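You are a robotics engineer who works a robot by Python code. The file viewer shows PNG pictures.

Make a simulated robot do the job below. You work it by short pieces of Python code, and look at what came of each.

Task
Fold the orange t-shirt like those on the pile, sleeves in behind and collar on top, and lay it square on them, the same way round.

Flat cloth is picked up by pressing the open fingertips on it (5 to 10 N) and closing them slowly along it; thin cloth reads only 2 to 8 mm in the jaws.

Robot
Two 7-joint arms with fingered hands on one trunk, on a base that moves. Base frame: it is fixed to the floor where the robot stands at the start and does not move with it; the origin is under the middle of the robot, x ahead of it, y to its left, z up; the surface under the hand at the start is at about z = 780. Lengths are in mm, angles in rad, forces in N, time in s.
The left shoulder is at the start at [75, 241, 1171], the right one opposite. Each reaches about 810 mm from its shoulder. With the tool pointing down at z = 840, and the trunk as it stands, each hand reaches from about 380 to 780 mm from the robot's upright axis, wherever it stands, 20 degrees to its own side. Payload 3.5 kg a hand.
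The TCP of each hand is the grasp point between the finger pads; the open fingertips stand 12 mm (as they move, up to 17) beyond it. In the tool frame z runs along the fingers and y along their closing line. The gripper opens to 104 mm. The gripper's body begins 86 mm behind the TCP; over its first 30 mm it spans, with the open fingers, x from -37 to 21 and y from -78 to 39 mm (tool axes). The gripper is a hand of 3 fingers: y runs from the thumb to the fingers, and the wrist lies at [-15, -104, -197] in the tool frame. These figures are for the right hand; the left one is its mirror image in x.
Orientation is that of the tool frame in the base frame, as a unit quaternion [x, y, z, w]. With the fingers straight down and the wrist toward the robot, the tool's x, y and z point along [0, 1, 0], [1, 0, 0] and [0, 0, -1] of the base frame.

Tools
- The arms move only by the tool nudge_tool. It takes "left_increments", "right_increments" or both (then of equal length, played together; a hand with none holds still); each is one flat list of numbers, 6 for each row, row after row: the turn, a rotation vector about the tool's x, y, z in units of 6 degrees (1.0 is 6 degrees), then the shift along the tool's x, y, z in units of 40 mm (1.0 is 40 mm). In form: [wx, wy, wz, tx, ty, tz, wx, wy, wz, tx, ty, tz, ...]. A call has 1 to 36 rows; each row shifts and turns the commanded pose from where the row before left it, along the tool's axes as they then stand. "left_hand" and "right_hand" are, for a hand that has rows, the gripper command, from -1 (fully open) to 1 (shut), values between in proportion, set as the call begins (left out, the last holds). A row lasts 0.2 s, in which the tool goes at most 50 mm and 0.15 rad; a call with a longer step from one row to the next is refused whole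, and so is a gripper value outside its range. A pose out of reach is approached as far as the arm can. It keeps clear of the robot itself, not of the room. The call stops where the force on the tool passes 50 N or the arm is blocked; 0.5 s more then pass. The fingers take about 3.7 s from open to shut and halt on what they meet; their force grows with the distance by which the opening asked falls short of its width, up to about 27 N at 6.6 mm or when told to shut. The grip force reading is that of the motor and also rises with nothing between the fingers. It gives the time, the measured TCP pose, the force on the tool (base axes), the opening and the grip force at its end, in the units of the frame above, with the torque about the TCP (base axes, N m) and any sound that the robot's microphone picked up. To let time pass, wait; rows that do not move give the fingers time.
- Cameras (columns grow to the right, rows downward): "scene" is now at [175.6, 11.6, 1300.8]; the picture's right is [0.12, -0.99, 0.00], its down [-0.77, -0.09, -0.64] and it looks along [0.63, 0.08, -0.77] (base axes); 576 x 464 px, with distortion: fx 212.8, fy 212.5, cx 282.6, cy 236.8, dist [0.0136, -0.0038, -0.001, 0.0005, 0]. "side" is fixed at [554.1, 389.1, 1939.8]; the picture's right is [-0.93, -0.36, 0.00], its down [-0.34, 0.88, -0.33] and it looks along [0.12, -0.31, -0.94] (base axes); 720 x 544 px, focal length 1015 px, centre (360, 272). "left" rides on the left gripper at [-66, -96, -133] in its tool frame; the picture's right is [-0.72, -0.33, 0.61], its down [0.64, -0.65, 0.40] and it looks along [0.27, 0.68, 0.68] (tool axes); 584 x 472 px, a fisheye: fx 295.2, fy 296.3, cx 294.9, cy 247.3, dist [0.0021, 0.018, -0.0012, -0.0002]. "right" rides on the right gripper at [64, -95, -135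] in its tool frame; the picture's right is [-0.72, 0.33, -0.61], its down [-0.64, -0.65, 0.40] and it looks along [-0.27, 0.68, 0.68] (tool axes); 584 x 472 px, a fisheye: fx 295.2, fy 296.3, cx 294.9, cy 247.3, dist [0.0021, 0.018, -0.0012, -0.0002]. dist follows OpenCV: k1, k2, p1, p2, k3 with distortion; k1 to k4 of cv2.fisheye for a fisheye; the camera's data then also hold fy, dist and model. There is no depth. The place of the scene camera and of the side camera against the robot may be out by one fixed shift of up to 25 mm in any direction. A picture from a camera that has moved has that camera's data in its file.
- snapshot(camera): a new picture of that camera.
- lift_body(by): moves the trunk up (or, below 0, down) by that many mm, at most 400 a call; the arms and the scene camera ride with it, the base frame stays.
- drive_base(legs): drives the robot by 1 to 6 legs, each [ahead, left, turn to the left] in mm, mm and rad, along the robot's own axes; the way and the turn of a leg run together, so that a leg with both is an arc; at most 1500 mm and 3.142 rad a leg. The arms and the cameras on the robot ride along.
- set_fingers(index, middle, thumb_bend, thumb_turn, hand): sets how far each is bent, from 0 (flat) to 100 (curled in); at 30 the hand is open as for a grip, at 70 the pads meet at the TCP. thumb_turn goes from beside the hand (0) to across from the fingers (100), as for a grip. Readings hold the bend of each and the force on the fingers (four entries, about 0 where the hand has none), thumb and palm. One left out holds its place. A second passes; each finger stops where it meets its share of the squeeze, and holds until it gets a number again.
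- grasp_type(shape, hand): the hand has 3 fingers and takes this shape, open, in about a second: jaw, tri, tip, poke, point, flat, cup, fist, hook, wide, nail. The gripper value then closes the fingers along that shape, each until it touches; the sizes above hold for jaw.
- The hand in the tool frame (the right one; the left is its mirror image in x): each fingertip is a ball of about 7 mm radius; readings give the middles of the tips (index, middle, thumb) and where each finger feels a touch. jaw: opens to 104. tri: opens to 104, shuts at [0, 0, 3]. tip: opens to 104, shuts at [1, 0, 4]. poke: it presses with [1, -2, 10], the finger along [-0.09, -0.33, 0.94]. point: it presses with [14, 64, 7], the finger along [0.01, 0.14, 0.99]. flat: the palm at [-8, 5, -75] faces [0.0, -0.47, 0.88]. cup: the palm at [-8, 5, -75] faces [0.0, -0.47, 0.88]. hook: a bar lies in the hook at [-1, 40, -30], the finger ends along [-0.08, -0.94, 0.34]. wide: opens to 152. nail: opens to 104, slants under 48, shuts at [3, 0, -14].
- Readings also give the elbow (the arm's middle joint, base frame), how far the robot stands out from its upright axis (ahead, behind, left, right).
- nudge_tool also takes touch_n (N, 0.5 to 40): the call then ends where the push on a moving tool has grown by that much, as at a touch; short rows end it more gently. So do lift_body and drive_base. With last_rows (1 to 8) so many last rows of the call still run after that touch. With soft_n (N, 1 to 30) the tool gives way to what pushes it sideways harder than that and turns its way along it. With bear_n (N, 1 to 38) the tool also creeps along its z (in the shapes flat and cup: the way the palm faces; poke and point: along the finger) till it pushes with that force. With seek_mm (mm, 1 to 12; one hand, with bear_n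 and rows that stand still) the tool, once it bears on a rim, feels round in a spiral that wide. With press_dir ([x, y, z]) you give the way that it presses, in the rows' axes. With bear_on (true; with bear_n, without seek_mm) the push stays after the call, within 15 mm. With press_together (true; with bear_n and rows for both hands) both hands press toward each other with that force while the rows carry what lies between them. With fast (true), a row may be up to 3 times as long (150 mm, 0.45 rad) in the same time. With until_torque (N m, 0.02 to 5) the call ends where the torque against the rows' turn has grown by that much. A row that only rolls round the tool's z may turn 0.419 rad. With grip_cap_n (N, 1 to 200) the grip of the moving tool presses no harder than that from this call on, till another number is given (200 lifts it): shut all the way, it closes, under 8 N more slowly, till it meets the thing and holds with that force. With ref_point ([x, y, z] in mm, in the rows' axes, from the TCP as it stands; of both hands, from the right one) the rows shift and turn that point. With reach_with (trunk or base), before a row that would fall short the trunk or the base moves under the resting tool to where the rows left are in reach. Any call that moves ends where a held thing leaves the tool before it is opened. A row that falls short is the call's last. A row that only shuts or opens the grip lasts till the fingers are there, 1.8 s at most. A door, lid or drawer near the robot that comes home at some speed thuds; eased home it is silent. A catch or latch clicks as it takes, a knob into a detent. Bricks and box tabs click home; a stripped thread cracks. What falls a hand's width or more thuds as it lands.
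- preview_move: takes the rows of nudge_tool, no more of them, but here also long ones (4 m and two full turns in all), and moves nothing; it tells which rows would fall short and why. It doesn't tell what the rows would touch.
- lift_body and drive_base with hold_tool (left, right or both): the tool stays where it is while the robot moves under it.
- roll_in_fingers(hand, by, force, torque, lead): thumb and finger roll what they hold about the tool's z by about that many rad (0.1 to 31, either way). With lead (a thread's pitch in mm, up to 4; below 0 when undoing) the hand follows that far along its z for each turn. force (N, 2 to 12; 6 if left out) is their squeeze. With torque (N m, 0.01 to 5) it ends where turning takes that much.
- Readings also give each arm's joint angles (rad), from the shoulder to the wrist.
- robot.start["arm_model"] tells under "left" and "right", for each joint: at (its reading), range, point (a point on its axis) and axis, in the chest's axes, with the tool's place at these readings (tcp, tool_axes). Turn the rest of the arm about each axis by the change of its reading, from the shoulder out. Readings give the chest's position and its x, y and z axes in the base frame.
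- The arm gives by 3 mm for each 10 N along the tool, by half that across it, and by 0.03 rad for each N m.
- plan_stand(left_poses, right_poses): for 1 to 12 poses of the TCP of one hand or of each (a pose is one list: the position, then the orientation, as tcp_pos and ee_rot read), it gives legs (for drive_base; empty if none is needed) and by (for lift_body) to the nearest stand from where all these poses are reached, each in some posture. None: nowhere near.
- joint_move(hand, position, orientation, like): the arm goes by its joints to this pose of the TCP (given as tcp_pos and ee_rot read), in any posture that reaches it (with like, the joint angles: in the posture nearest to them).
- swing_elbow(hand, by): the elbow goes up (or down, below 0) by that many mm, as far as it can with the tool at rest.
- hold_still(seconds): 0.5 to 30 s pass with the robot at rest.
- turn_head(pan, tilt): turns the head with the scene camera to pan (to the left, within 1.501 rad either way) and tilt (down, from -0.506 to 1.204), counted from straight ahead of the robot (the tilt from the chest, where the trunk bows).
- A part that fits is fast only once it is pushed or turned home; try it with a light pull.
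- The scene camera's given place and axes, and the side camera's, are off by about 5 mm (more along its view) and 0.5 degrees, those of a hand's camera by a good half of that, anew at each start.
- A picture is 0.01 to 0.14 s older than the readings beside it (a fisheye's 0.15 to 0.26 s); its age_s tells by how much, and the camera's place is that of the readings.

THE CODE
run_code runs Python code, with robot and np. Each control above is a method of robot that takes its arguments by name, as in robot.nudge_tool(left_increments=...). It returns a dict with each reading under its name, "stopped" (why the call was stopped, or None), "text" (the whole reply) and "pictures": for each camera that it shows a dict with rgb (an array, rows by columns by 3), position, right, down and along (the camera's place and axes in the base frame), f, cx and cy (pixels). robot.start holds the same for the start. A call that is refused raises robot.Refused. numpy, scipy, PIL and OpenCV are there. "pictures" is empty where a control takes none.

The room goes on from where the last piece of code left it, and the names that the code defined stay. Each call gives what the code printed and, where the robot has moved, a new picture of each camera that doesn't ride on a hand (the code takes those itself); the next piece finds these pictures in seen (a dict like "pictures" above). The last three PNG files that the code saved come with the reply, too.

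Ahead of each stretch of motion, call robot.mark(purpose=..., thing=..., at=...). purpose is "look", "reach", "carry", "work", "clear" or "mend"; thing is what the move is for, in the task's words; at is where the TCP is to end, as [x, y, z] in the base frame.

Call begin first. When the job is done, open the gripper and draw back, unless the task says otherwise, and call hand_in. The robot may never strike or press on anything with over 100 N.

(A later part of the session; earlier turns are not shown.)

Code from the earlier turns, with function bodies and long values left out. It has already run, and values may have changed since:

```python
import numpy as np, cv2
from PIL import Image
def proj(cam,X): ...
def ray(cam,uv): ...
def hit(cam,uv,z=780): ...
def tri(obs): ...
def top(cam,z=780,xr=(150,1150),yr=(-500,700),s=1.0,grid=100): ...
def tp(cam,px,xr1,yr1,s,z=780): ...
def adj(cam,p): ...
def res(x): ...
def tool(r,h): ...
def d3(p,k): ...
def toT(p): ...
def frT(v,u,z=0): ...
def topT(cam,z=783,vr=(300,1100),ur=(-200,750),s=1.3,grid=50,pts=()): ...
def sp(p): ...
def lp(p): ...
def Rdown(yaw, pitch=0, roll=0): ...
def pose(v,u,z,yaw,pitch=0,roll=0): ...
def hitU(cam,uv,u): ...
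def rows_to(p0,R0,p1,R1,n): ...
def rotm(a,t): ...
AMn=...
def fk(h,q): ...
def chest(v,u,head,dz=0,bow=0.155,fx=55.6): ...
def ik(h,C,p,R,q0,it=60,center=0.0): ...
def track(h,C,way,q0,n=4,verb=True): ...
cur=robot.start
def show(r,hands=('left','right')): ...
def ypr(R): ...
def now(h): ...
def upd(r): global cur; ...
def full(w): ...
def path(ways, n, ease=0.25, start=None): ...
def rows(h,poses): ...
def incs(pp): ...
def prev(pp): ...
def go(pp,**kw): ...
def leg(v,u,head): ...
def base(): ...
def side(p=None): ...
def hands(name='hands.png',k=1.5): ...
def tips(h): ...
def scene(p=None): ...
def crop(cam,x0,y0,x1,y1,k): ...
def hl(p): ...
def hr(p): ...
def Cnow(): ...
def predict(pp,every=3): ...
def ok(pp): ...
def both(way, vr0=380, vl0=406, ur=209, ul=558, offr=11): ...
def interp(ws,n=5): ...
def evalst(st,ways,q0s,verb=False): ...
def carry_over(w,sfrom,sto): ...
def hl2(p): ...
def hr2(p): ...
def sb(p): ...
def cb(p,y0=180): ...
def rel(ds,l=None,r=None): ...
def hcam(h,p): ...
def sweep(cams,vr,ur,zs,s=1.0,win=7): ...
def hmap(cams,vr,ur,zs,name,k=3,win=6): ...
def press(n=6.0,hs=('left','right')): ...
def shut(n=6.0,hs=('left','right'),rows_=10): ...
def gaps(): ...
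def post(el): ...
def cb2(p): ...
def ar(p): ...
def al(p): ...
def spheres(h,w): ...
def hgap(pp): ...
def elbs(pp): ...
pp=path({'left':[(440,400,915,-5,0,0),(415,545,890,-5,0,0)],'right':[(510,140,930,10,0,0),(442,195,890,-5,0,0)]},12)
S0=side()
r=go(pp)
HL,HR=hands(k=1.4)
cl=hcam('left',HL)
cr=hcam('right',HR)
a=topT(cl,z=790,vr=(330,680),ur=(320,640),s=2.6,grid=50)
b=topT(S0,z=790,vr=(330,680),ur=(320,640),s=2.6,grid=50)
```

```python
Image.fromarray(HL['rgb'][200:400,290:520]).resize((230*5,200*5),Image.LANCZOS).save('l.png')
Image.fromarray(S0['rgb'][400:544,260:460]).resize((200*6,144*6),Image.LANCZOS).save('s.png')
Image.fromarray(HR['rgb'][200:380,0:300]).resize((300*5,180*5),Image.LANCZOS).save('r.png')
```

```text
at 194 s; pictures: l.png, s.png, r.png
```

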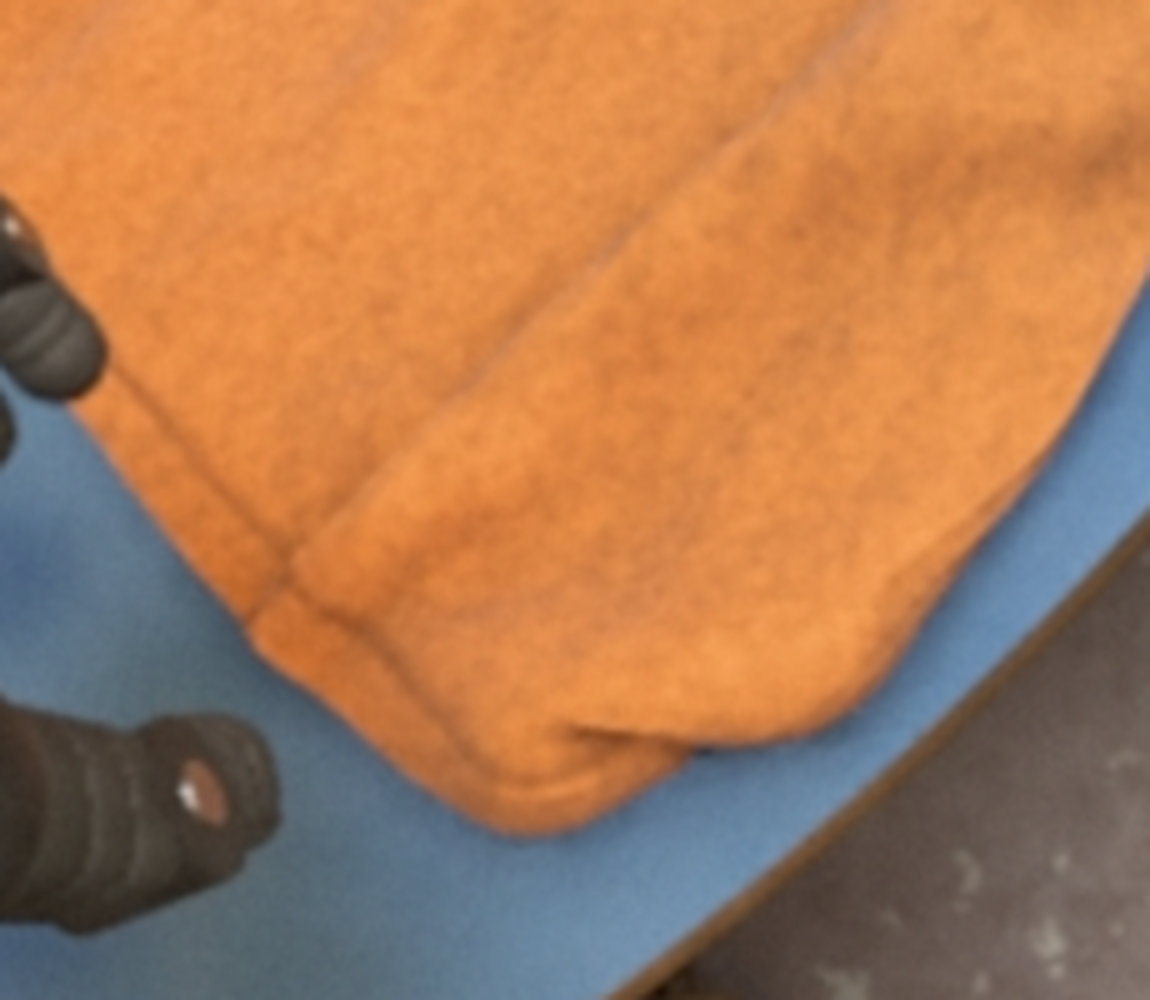

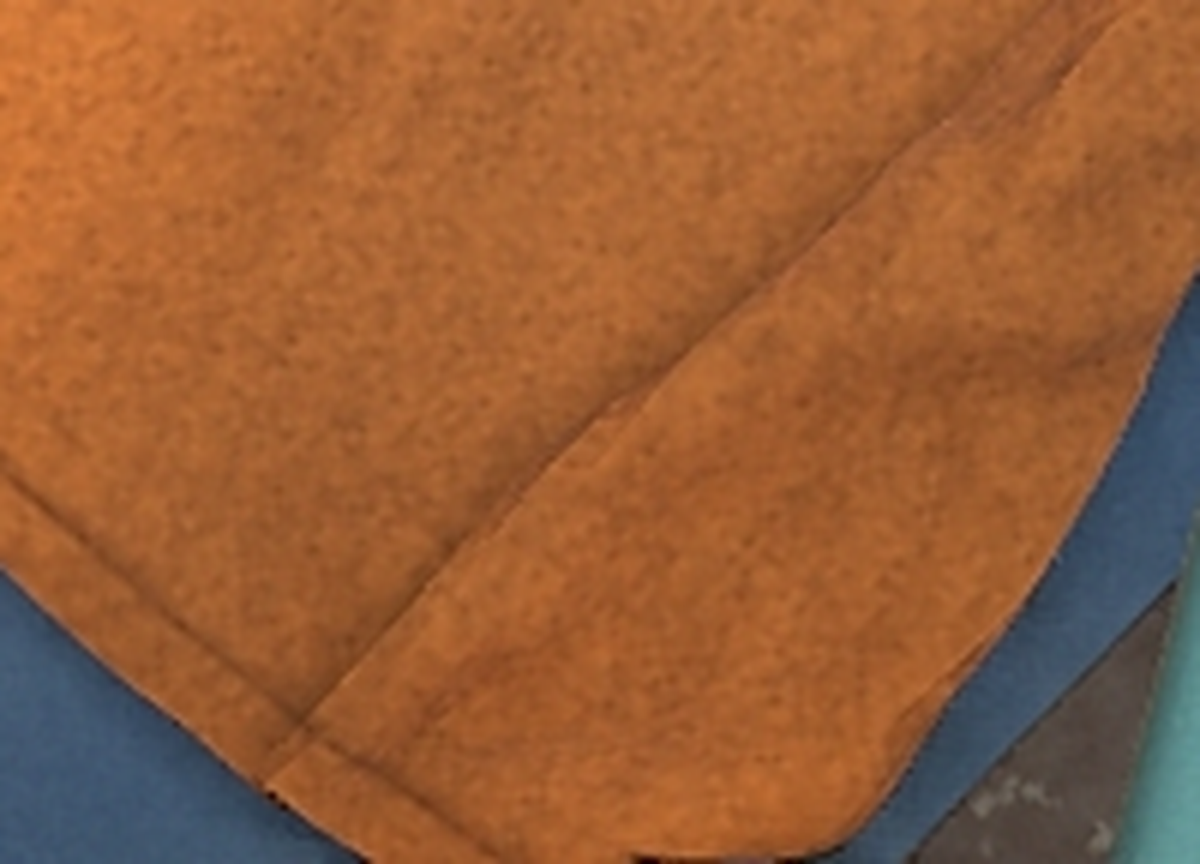

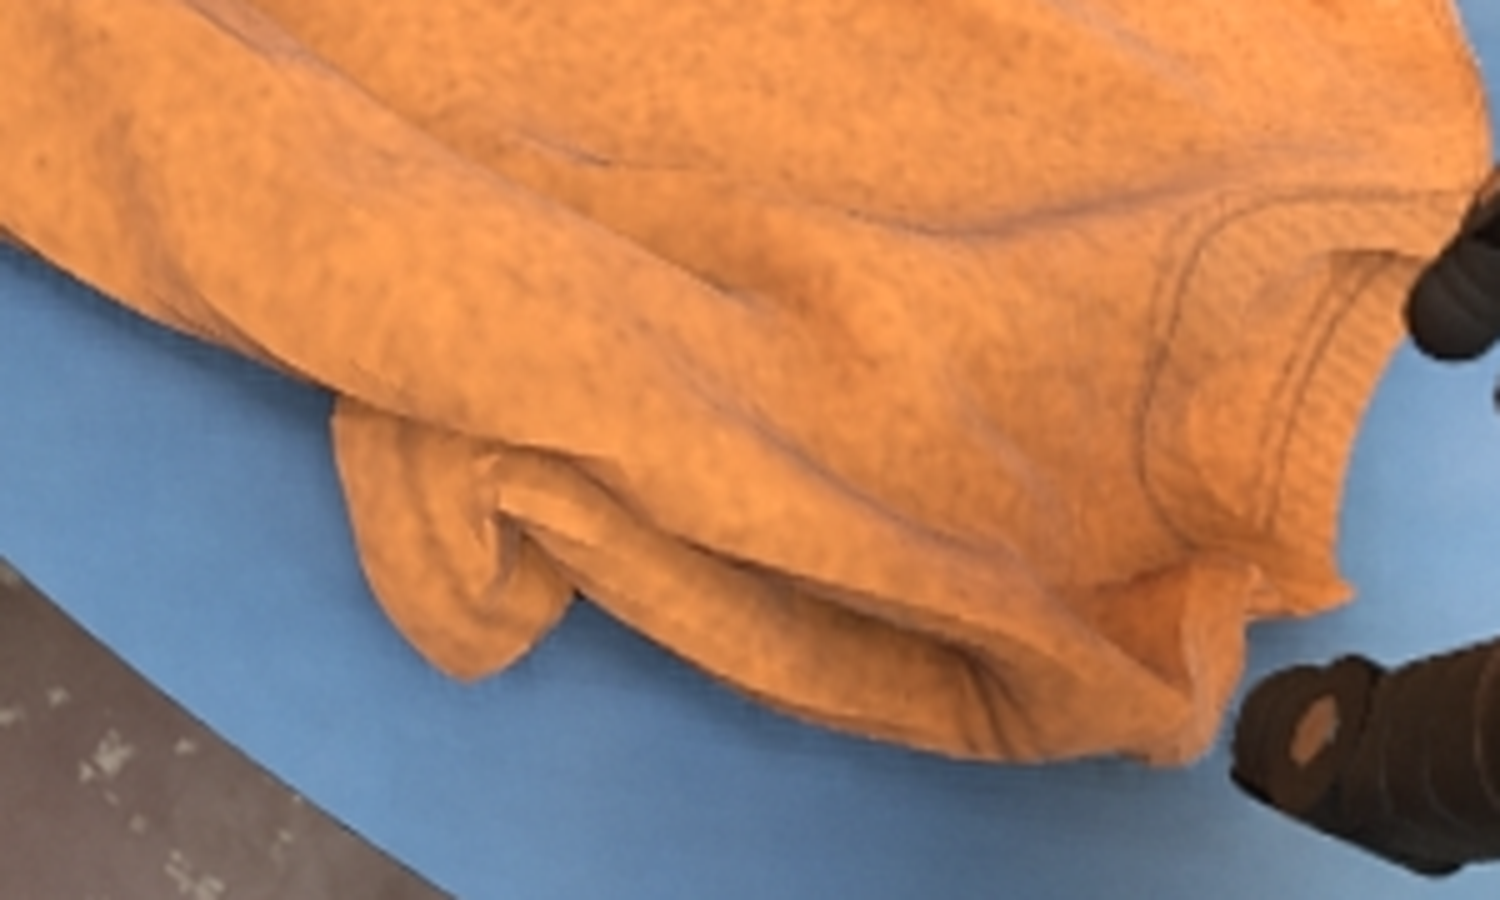

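```python
def wayB(e=0):
    R_=[(608,207,850,-5,0),(608,207,795,-5,0),(500,209,920,-3,-12),(400,213,1050,0,-20),(520+e,213,925,0,-22),(640+e,213,804,0,-24)]
    L_=[(575,545,850,-5,0),(575,545,795,-5,0),(480,550,920,-3,-12),(395,556,1050,0,-20),(515+e,556,925,0,-22),(635+e,556,804,0,-24)]
    return {'left':[full(a) for a in L_],'right':[full(a) for a in R_]}
q0={h:cur[h+'_joint angles'] for h in ('left','right')}
for st in [(55,49,10),(90,60,12),(110,60,12),(110,70,15),(120,80,10),(100,80,5)]:
    res=evalst(st,wayB(),q0)
    s=''
    for h,(worst,marg,ah,info) in res.items():
        s+=' | %s err %.0f marg %.2f ah %.0f maxu %.0f post %.0f'%(h[0],worst,marg,ah,max(toT(p[3])[1] for _,_,p in info),min(post(p[3]) for _,_,p in info))
    print(st,s)
```

```text
(55, 49, 10)  | l err 33 marg 0.03 ah 395 maxu 602 post 623 | r err 66 marg 0.03 ah 335 maxu 4 post 201
(90, 60, 12)  | l err 3 marg 0.16 ah 374 maxu 614 post 642 | r err 0 marg 0.03 ah 302 maxu -31 post 157
(110, 60, 12)  | l err 0 marg 0.41 ah 355 maxu 614 post 700 | r err 0 marg 0.03 ah 282 maxu -35 post 138
(110, 70, 15)  | l err 0 marg 0.39 ah 375 maxu 625 post 689 | r err 0 marg 0.03 ah 284 maxu -27 post 125
(120, 80, 10)  | l err 0 marg 0.40 ah 326 maxu 633 post 745 | r err 0 marg 0.03 ah 266 maxu -31 post 133
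(100, 80, 5)  | l err 0 marg 0.41 ah 306 maxu 629 post 743 | r err 0 marg 0.03 ah 279 maxu -14 post 172
at 194 s; pictures: none, as the robot has not moved
```

```python
print(AMn['right']['rng'].round(2).tolist())
for st in [(108,48,11)]:
    res=evalst(st,wayB(),q0)
    for h,(worst,marg,ah,info) in res.items():
        print(h,worst)
        for w,q,p in info: print('  ',w.round(0),q.round(2),toT(p[3]).round(0),toT(p[5]).round(0))
```

```text
[[-1.15, 2.97], [-0.4, 2.57], [-2.57, 2.57], [0.03, 2.51], [-2.86, 2.86], [-2.01, 2.01], [-3.0, 3.0]]
left 0.28843325318753243
   [575. 545. 850.  -5.   0.   0.] [ 1.24  1.21 -1.35  1.58  1.32 -0.7   0.14] [ 201.  589. 1115.] [ 472.  569. 1047.]
   [575. 545. 832.  -5.   0.   0.] [ 1.21  1.19 -1.36  1.55  1.3  -0.66  0.13] [ 205.  587. 1109.] [ 472.  569. 1029.]
   [575. 545. 813.  -5.   0.   0.] [ 1.19  1.17 -1.38  1.52  1.29 -0.61  0.13] [ 208.  585. 1102.] [ 472.  569. 1011.]
   [575. 545. 795.  -5.   0.   0.] [ 1.16  1.15 -1.39  1.48  1.29 -0.57  0.12] [ 212.  582. 1095.] [472. 569. 992.]
   [543. 547. 837.  -4.  -4.   0.] [ 1.22  1.27 -1.37  1.65  1.3  -0.73  0.17] [ 187.  593. 1119.] [ 454.  568. 1041.]
   [512. 548. 878.  -4.  -8.   0.] [ 1.3   1.36 -1.34  1.77  1.35 -0.9   0.19] [ 163.  599. 1140.] [ 437.  568. 1088.]
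   [480. 550. 920.  -3. -12.   0.] [ 1.37  1.44 -1.3   1.86  1.42 -1.07  0.19] [ 142.  601. 1155.] [ 420.  568. 1135.]
   [452. 552. 963.  -2. -15.   0.] [ 1.44  1.51 -1.25  1.93  1.5  -1.23  0.19] [ 123.  601. 1167.] [ 401.  569. 1181.]
   [ 4.230e+02  5.540e+02  1.007e+03 -1.000e+00 -1.700e+01  0.000e+00] [ 1.52  1.56 -1.18  1.96  1.57 -1.41  0.2 ] [ 109.  600. 1176.] [ 383.  570. 1226.]
   [ 395.  556. 1050.    0.  -20.    0.] [ 1.6   1.59 -1.1   1.97  1.65 -1.59  0.2 ] [ 101.  599. 1181.] [ 364.  571. 1271.]
   [ 435.  556. 1008.    0.  -21.    0.] [ 1.53  1.47 -1.17  1.88  1.56 -1.5   0.21] [ 135.  601. 1171.] [ 407.  571. 1230.]
   [475. 556. 967.   0. -21.   0.] [ 1.48  1.35 -1.22  1.75  1.48 -1.42  0.2 ] [ 173.  599. 1158.] [ 449.  571. 1188.]
   [515. 556. 925.   0. -22.   0.] [ 1.43  1.2  -1.27  1.58  1.42 -1.35  0.17] [ 213.  590. 1141.] [ 492.  571. 1147.]
   [555. 556. 885.   0. -23.   0.] [ 1.4   1.04 -1.3   1.36  1.39 -1.28  0.11] [ 255.  573. 1122.] [ 534.  571. 1107.]
   [595. 556. 844.   0. -23.   0.] [ 1.38  0.86 -1.31  1.07  1.38 -1.22  0.  ] [ 301.  544. 1104.] [ 577.  571. 1067.]
   [635. 556. 804.   0. -24.   0.] [ 1.39  0.57 -1.31  0.56  1.41 -1.15 -0.24] [ 361.  484. 1088.] [ 620.  571. 1027.]
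right 0.2276968604936717
   [608. 207. 850.  -5.   0.   0.] [ 1.52 -0.06 -1.74  1.4   0.76 -1.54  1.84] [ 506.  -73. 1104.] [ 503.  201. 1047.]
   [608. 207. 832.  -5.   0.   0.] [ 1.48 -0.07 -1.76  1.37  0.73 -1.51  1.85] [ 502.  -71. 1094.] [ 503.  201. 1029.]
   [608. 207. 813.  -5.   0.   0.] [ 1.45 -0.08 -1.79  1.33  0.71 -1.48  1.86] [ 499.  -69. 1085.] [ 503.  201. 1011.]
   [608. 207. 795.  -5.   0.   0.] [ 1.42 -0.09 -1.81  1.29  0.68 -1.45  1.87] [ 494.  -66. 1075.] [503. 201. 992.]
   [572. 208. 837.  -4.  -4.   0.] [ 1.48 -0.05 -1.73  1.47  0.78 -1.57  1.88] [ 504.  -75. 1094.] [ 481.  199. 1041.]
   [536. 208. 878.  -4.  -8.   0.] [ 1.53 -0.04 -1.64  1.6   0.89 -1.68  1.9 ] [ 508.  -77. 1110.] [ 459.  198. 1088.]
   [500. 209. 920.  -3. -12.   0.] [ 1.57 -0.05 -1.55  1.69  1.01 -1.79  1.93] [ 510.  -73. 1125.] [ 438.  197. 1135.]
   [467. 210. 963.  -2. -15.   0.] [ 1.62 -0.09 -1.45  1.75  1.12 -1.89  1.97] [ 509.  -64. 1142.] [ 415.  197. 1181.]
   [ 4.330e+02  2.120e+02  1.007e+03 -1.000e+00 -1.700e+01  0.000e+00] [ 1.67 -0.13 -1.34  1.78  1.24 -1.98  2.02] [ 504.  -50. 1160.] [ 392.  197. 1226.]
   [ 400.  213. 1050.    0.  -20.    0.] [ 1.8  -0.17 -1.29  1.78  1.44 -1.97  2.09] [ 498.  -41. 1201.] [ 369.  198. 1271.]
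   [ 440.  213. 1008.    0.  -21.    0.] [ 1.73 -0.1  -1.38  1.74  1.34 -1.88  1.97] [ 508.  -60. 1177.] [ 412.  198. 1230.]
   [480. 213. 967.   0. -21.   0.] [ 1.66 -0.05 -1.45  1.65  1.25 -1.78  1.84] [ 513.  -74. 1155.] [ 454.  198. 1188.]
   [520. 213. 925.   0. -22.   0.] [ 1.6  -0.02 -1.51  1.53  1.18 -1.67  1.71] [ 514.  -81. 1135.] [ 497.  198. 1147.]
   [560. 213. 885.   0. -23.   0.] [ 1.55 -0.03 -1.55  1.35  1.14 -1.55  1.58] [ 511.  -80. 1117.] [ 540.  198. 1107.]
   [600. 213. 844.   0. -23.   0.] [ 1.49 -0.07 -1.58  1.11  1.12 -1.43  1.41] [ 503.  -69. 1101.] [ 582.  198. 1067.]
   [640. 213. 804.   0. -24.   0.] [ 1.43 -0.19 -1.59  0.73  1.13 -1.29  1.19] [ 484.  -37. 1085.] [ 625.  198. 1027.]
at 194 s; pictures: none, as the robot has not moved
```

```python
robot.mark(purpose='reach',thing='orange t-shirt',at=[float(x) for x in frT(575,545,795)])
r=upd(robot.drive_base(legs=[leg(115,48,11)]));show(r);print(base())
pp=path({'left':[(550,546,860,-5,0,0),(575,546,812,-5,0,0)],'right':[(582,205,860,-5,0,0),(607,206,812,-5,0,0)]},9)
prev(pp);elbs(pp)
r=go(pp)
HL,HR=hands(k=1.4);S=side()
Image.fromarray(topT(S,z=788,vr=(330,720),ur=(110,640),s=2.4)).save('top.png')
```

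```text
t 195.2 stopped None
  left [464.6 553.5 889.3] ypr [-4.1 -0.1 -0.1] F [-0.1, -0.1, 0.1] w 47.6 gf 0.1 elb [  94.  597. 1171.] q [ 1.22  1.63 -1.38  1.99  1.35 -0.63  0.19]
  right [498.8 203.8 889.9] ypr [-3.7 -0.1  0.1] F [0.4, 0.7, -0.7] w 45.6 gf 0.2 elb [ 509.  -58. 1111.] q [ 1.53 -0.11 -1.7   1.78  0.82 -1.86  2.1 ]
[117.   47.1  11.1]
left_increments max step 21.2 mm 0.3 deg
right_increments max step 20.5 mm 0.4 deg
every row is in reach
left ik err 0 max elbow u 600 post 846 min z 1104 end [ 209.  586. 1104.] [ 1.18  1.19 -1.39  1.54  1.29 -0.6   0.14]
right ik err 0 max elbow u -61 post 149 min z 1084 end [ 507.  -70. 1084.] [ 1.45 -0.07 -1.79  1.37  0.7  -1.5   1.89]
t 197.3 stopped None
  left [575.5 546.5 812. ] ypr [-5.1  0.4 -0.1] F [-0.1, -0.3, 0.6] w 47.6 gf 0.1 elb [ 209.  586. 1103.] q [ 1.17  1.19 -1.38  1.53  1.3  -0.6   0.12]
  right [607.1 206.  812.6] ypr [-4.7 -0.1 -0.2] F [-0.3, 0.4, 0.4] w 45.6 gf 0.1 elb [ 498.  -77. 1053.] q [ 1.33 -0.05 -1.63  1.37  0.55 -1.58  1.77]
at 197 s; pictures: scene, side, hands.png, top.png
```

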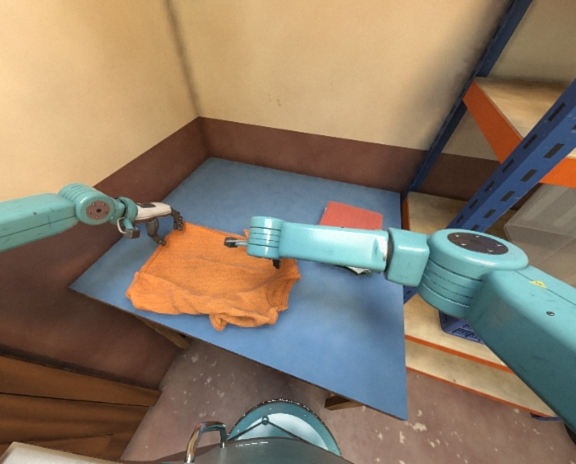

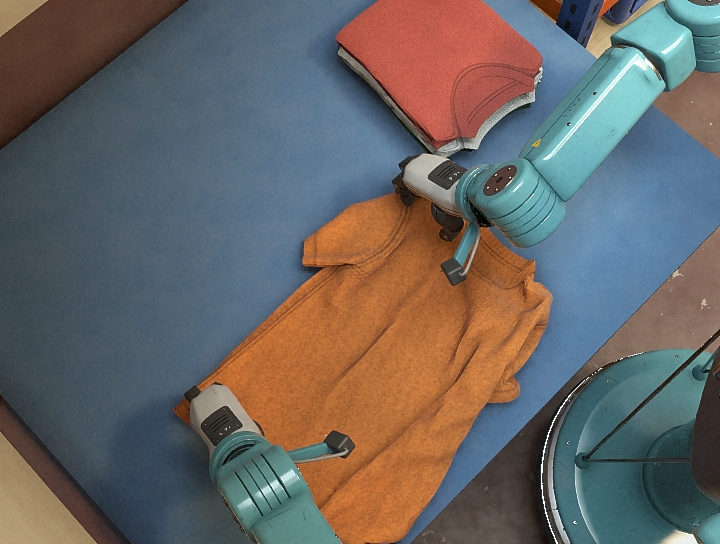

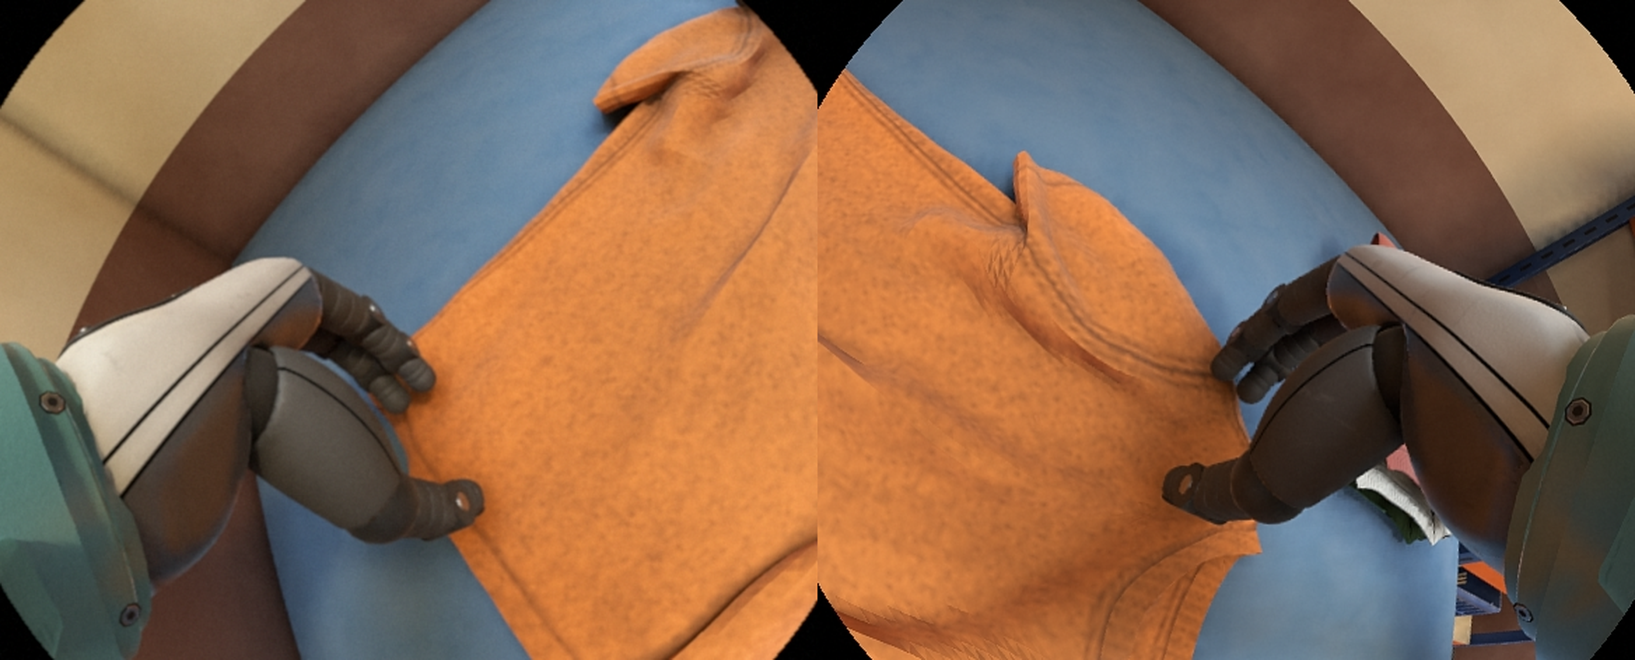

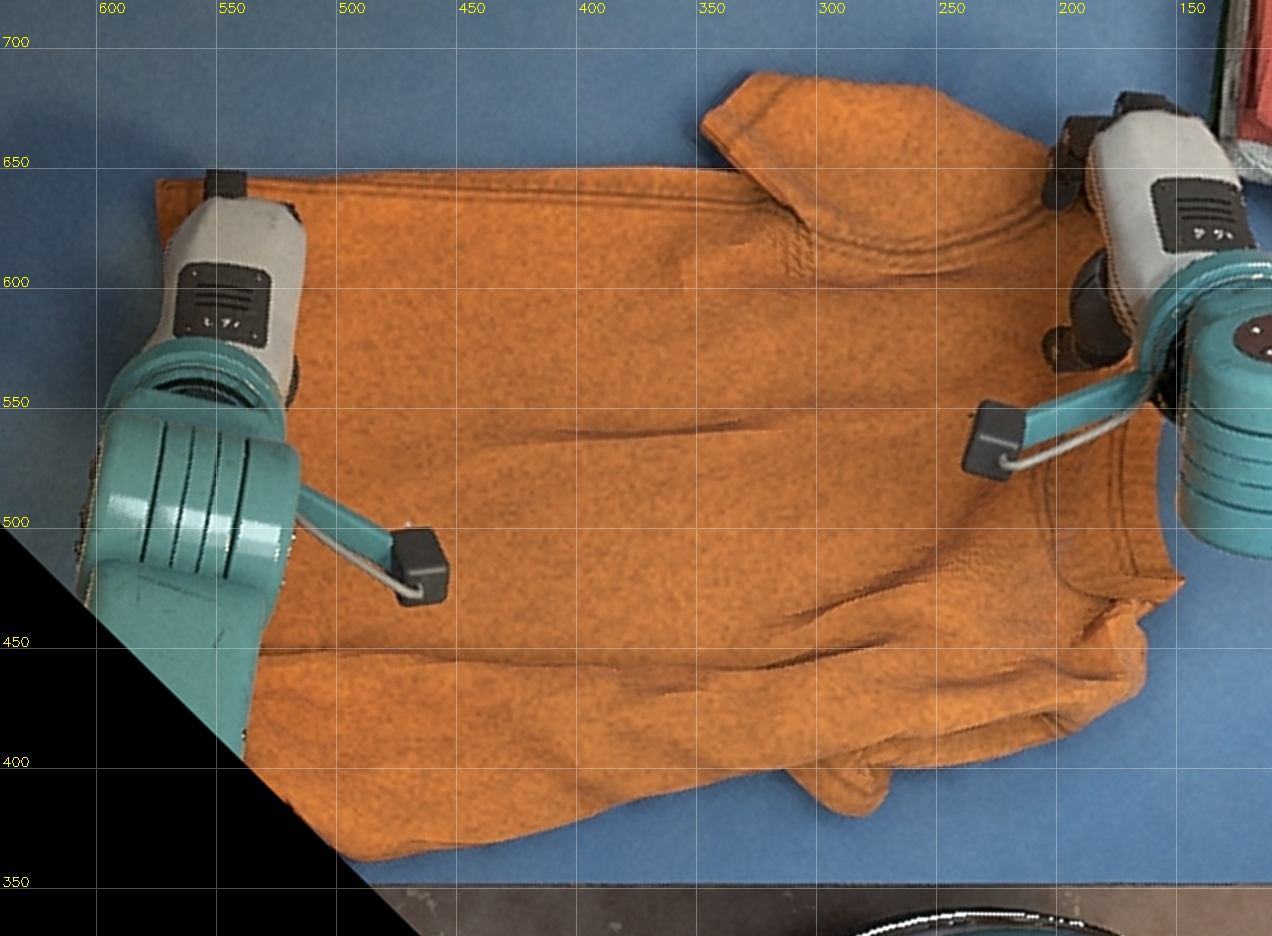

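```python
pp=path({'left':[(575,547,794.5,-5,0,0)],'right':[(607,207,795,-5,0,0)]},3,ease=0)
r=go(pp)
press(6.5)
shut(6.5)
HL,HR=hands(k=1.4)
```

```text
t 198.3 stopped None
  left [574.8 546.6 794.7] ypr [-5.1 -0.3  0.2] F [-0.5, 0.1, 1.0] w 47.6 gf 0.1 elb [ 213.  583. 1096.] q [ 1.15  1.16 -1.39  1.5   1.29 -0.57  0.12]
  right [607.5 206.9 794.9] ypr [-5.2  0.5  0.1] F [-0.6, 1.2, 1.4] w 45.6 gf 0.1 elb [ 489.  -75. 1035.] q [ 1.26 -0.06 -1.61  1.33  0.47 -1.57  1.75]
t 199.7 stopped None
  left [575.1 546.4 793.5] ypr [-5.1  0.1  0.2] F [-1.9, 0.8, 7.6] w 44.9 gf 0.0 elb [ 213.  583. 1095.] q [ 1.14  1.16 -1.39  1.5   1.28 -0.56  0.12]
  right [607.  206.4 793.8] ypr [-5.2  0.5  0.1] F [-0.5, 0.2, 7.3] w 46.6 gf 0.1 elb [ 488.  -74. 1034.] q [ 1.26 -0.06 -1.61  1.32  0.47 -1.56  1.75]
t 204.0 stopped None
  left [575.5 547.  793.5] ypr [-4.6  0.1  0.1] F [0.4, 0.3, 6.4] w 0.0 gf 27.1 elb [ 213.  583. 1095.] q [ 1.14  1.16 -1.38  1.5   1.28 -0.56  0.13]
  right [607.3 207.4 793.7] ypr [-5.1  0.4  0.2] F [-0.1, 0.0, 6.5] w 0.0 gf 27.1 elb [ 488.  -74. 1034.] q [ 1.26 -0.06 -1.61  1.32  0.47 -1.56  1.75]
  left [[-7.8, 5.6, 3.3], [7.1, 3.3, 4.5], [-1.7, -7.5, 2.8]] gaps [0.5 0. ]
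  right [[5.4, -0.2, 3.6], [-11.5, -1.2, 3.4], [-0.4, -15.9, 3.2]] gaps [2.7 4.4]
at 204 s; pictures: scene, side, hands.png
```

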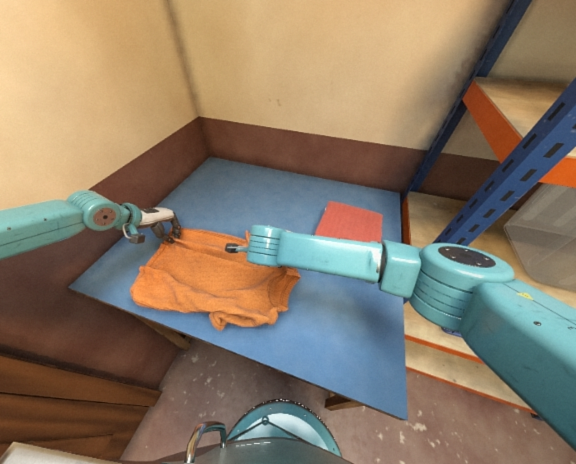

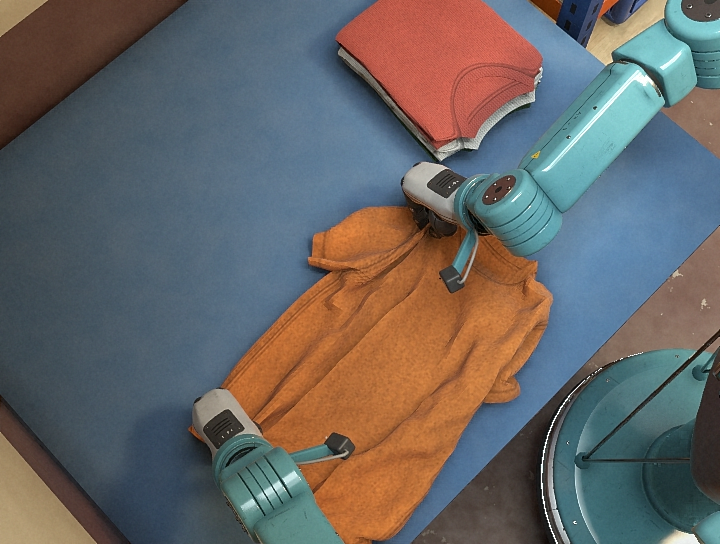

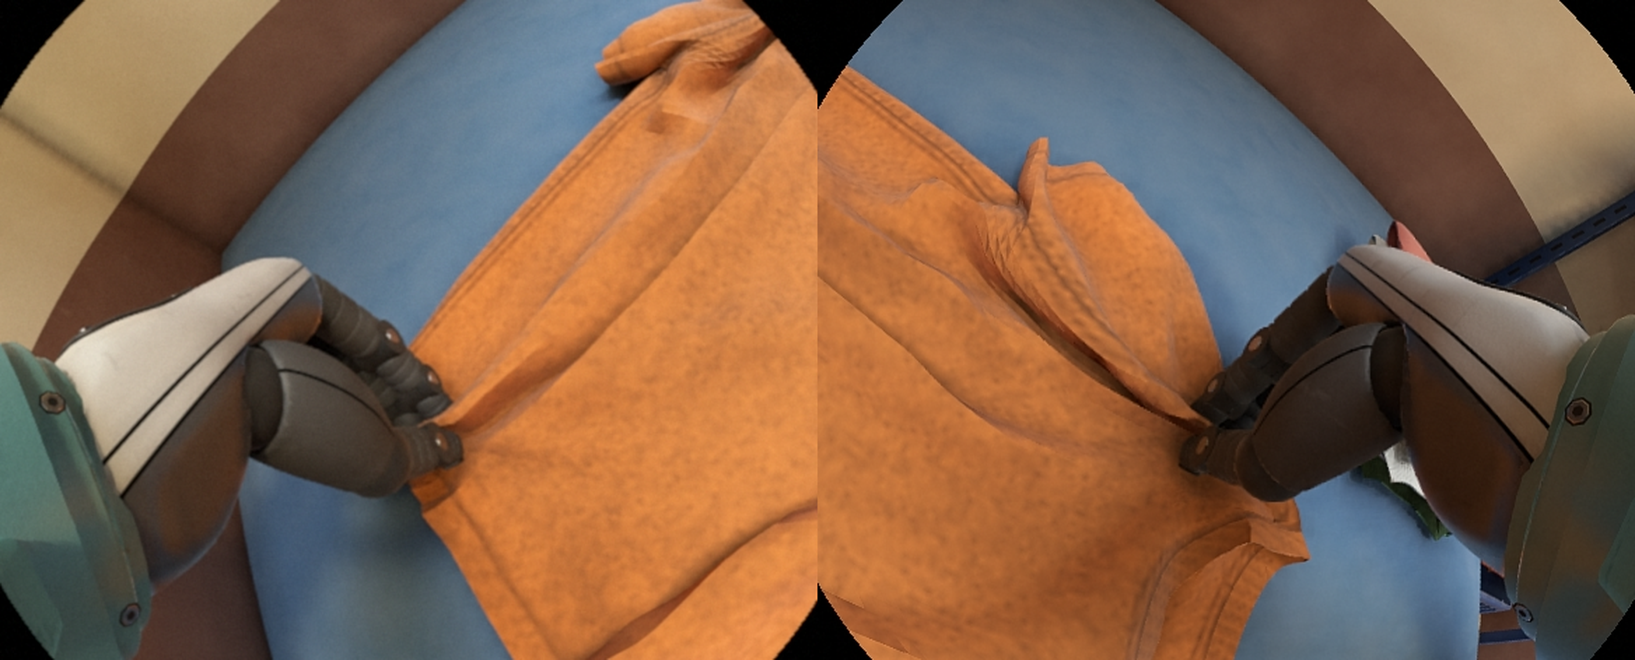

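```python
robot.mark(purpose='work',thing='orange t-shirt',at=[float(x) for x in frT(636,213,804)])
pp=path({'left':[(570,548,815,-5,0,0),(532,550,862,-4,-4,0)],'right':[(601,207,815,-5,0,0),(558,207,862,-4,-4,0)]},7)
r=go(pp);gaps()
HL,HR=hands(k=1.4)
Sc=scene();Image.fromarray(Sc['rgb'][170:370,80:340]).resize((260*5,200*5),Image.LANCZOS).save('scene.png')
```

```text
t 205.9 stopped None
  left [531.5 549.8 857.8] ypr [-4.3 -4.1 -0.1] F [-0.1, -0.4, -0.6] w 0.0 gf 26.8 elb [ 173.  597. 1130.] q [ 1.22  1.34 -1.33  1.73  1.32 -0.77  0.17]
  right [558.1 206.3 858.9] ypr [-3.9 -4.  -0.2] F [0.7, 0.1, 0.1] w 0.0 gf 26.9 elb [ 504.  -79. 1066.] q [ 1.36 -0.04 -1.56  1.57  0.65 -1.76  1.81]
  left [[-7.3, 6.1, 2.5], [7.1, 3.3, 4.5], [-1.7, -7.5, 2.8]] gaps [0.7 0. ]
  right [[5.4, -0.2, 3.6], [-11.5, -1.2, 3.4], [-0.4, -15.9, 3.2]] gaps [2.7 4.4]
at 207 s; pictures: scene, side, hands.png, scene.png
```

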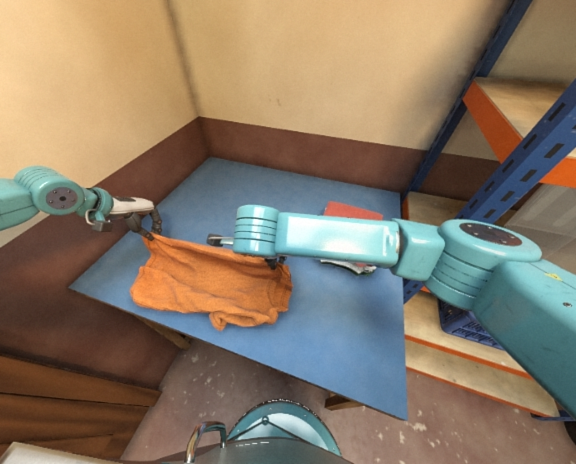

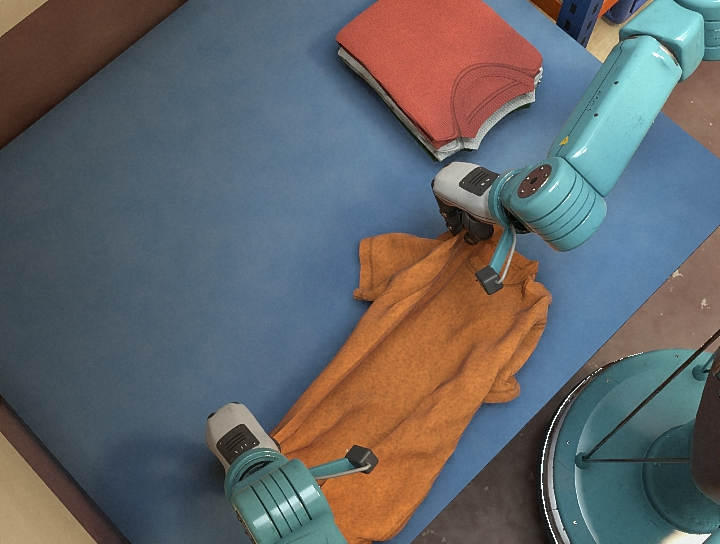

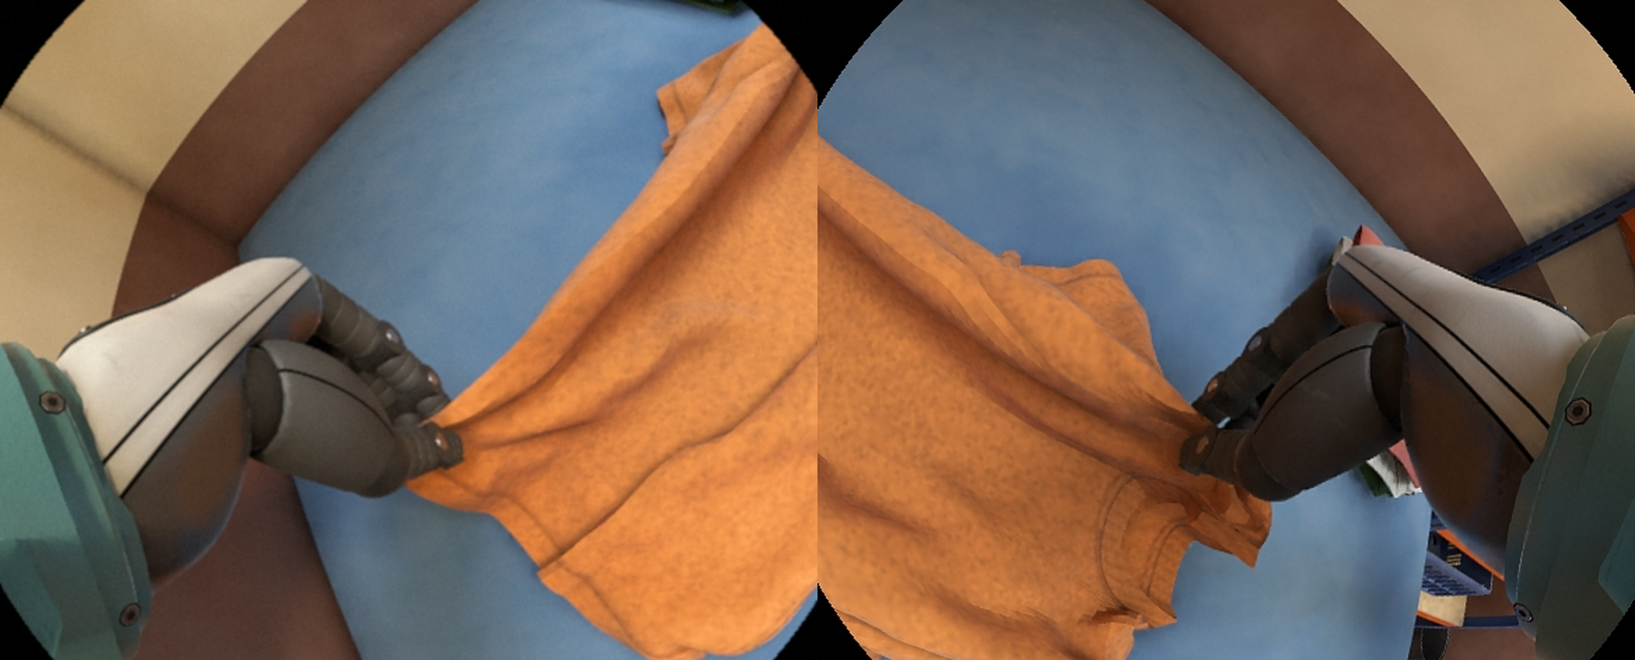

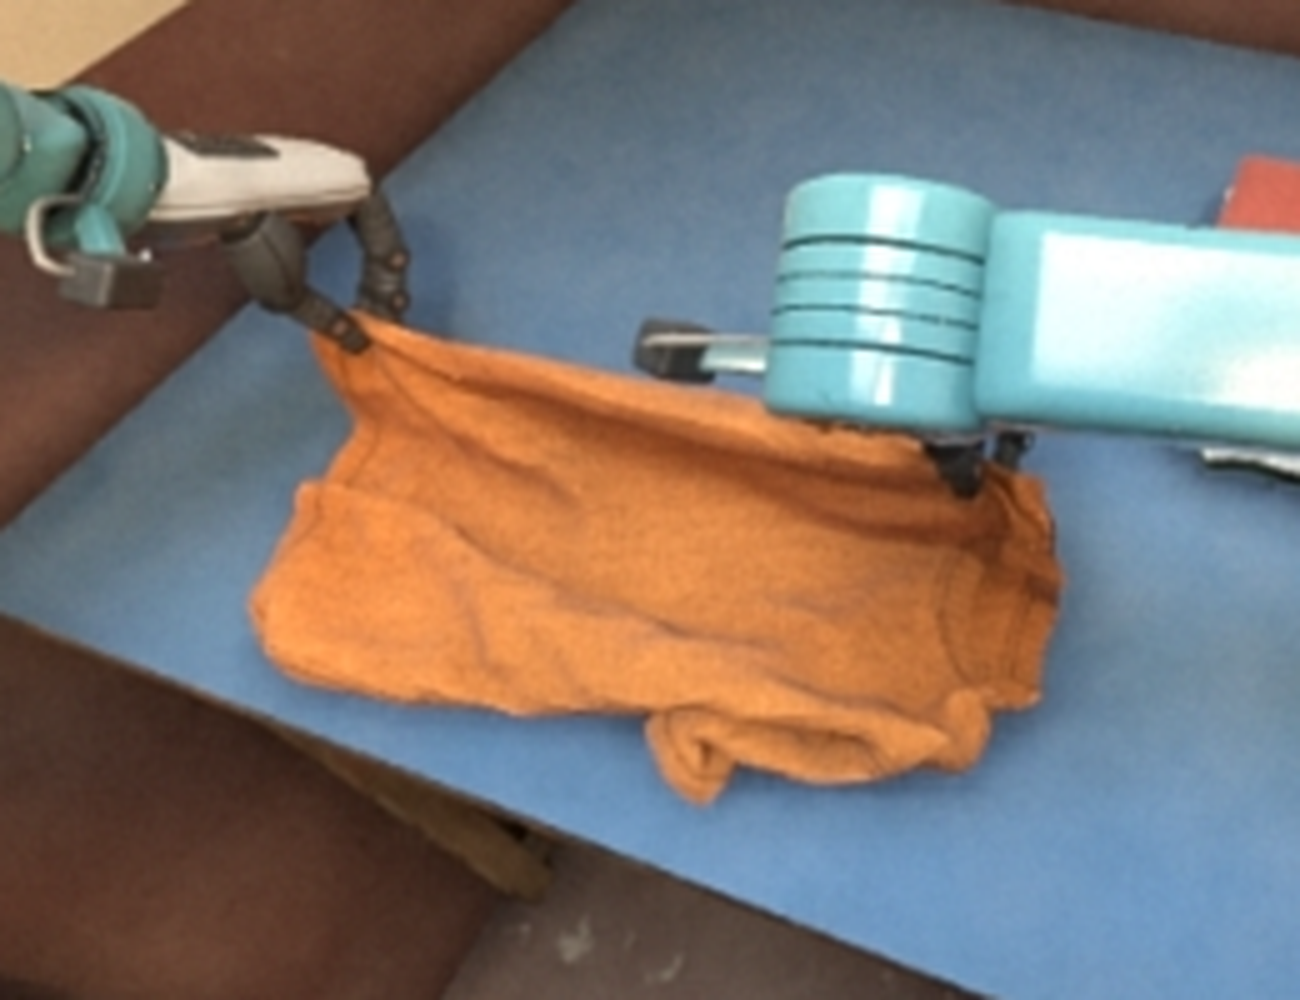

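```python
pp=path({'left':[(475,552,930,-3,-8,0),(425,555,1000,-1,-10,0),(398,557,1052,0,-11,0)],'right':[(492,208,930,-3,-8,0),(433,210,1000,-1,-10,0),(402,212,1052,0,-11,0)]},12)
prev(pp);elbs(pp)
r=go(pp);gaps()
HL,HR=hands(k=1.4)
Sc=scene();Image.fromarray(Sc['rgb']).resize((1152,928),Image.LANCZOS).save('scene.png')
```

```text
left_increments max step 23.9 mm 1.1 deg
right_increments max step 25.3 mm 1.1 deg
every row is in reach
left ik err 0 max elbow u 601 post 877 min z 1134 end [  64.  590. 1191.] [ 1.5   1.73 -1.04  2.07  1.68 -1.38  0.17]
right ik err 0 max elbow u -29 post 157 min z 1067 end [ 497.  -29. 1226.] [ 1.89 -0.21 -1.36  1.85  1.41 -1.98  2.19]
t 212.3 stopped None
  left [ 398.   556.9 1052.3] ypr [ -0.  -11.3   0.2] F [-0.8, -0.7, -0.5] w 0.0 gf 27.0 elb [  66.  591. 1191.] q [ 1.5   1.73 -1.03  2.06  1.67 -1.39  0.17]
  right [ 401.9  212.1 1052.9] ypr [ -0.4 -11.2   0.1] F [0.5, 0.2, -0.4] w 0.0 gf 26.6 elb [ 475.  -44. 1305.] q [ 2.2  -0.18 -1.55  1.85  1.64 -1.66  2.21]
  left [[-7.3, 6.1, 2.5], [7.1, 3.3, 4.5], [-1.7, -7.5, 2.8]] gaps [0.7 0. ]
  right [[5.4, -0.2, 3.6], [-11.5, -1.2, 3.4], [-0.4, -15.9, 3.2]] gaps [2.7 4.4]
at 213 s; pictures: scene, side, hands.png, scene.png
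```

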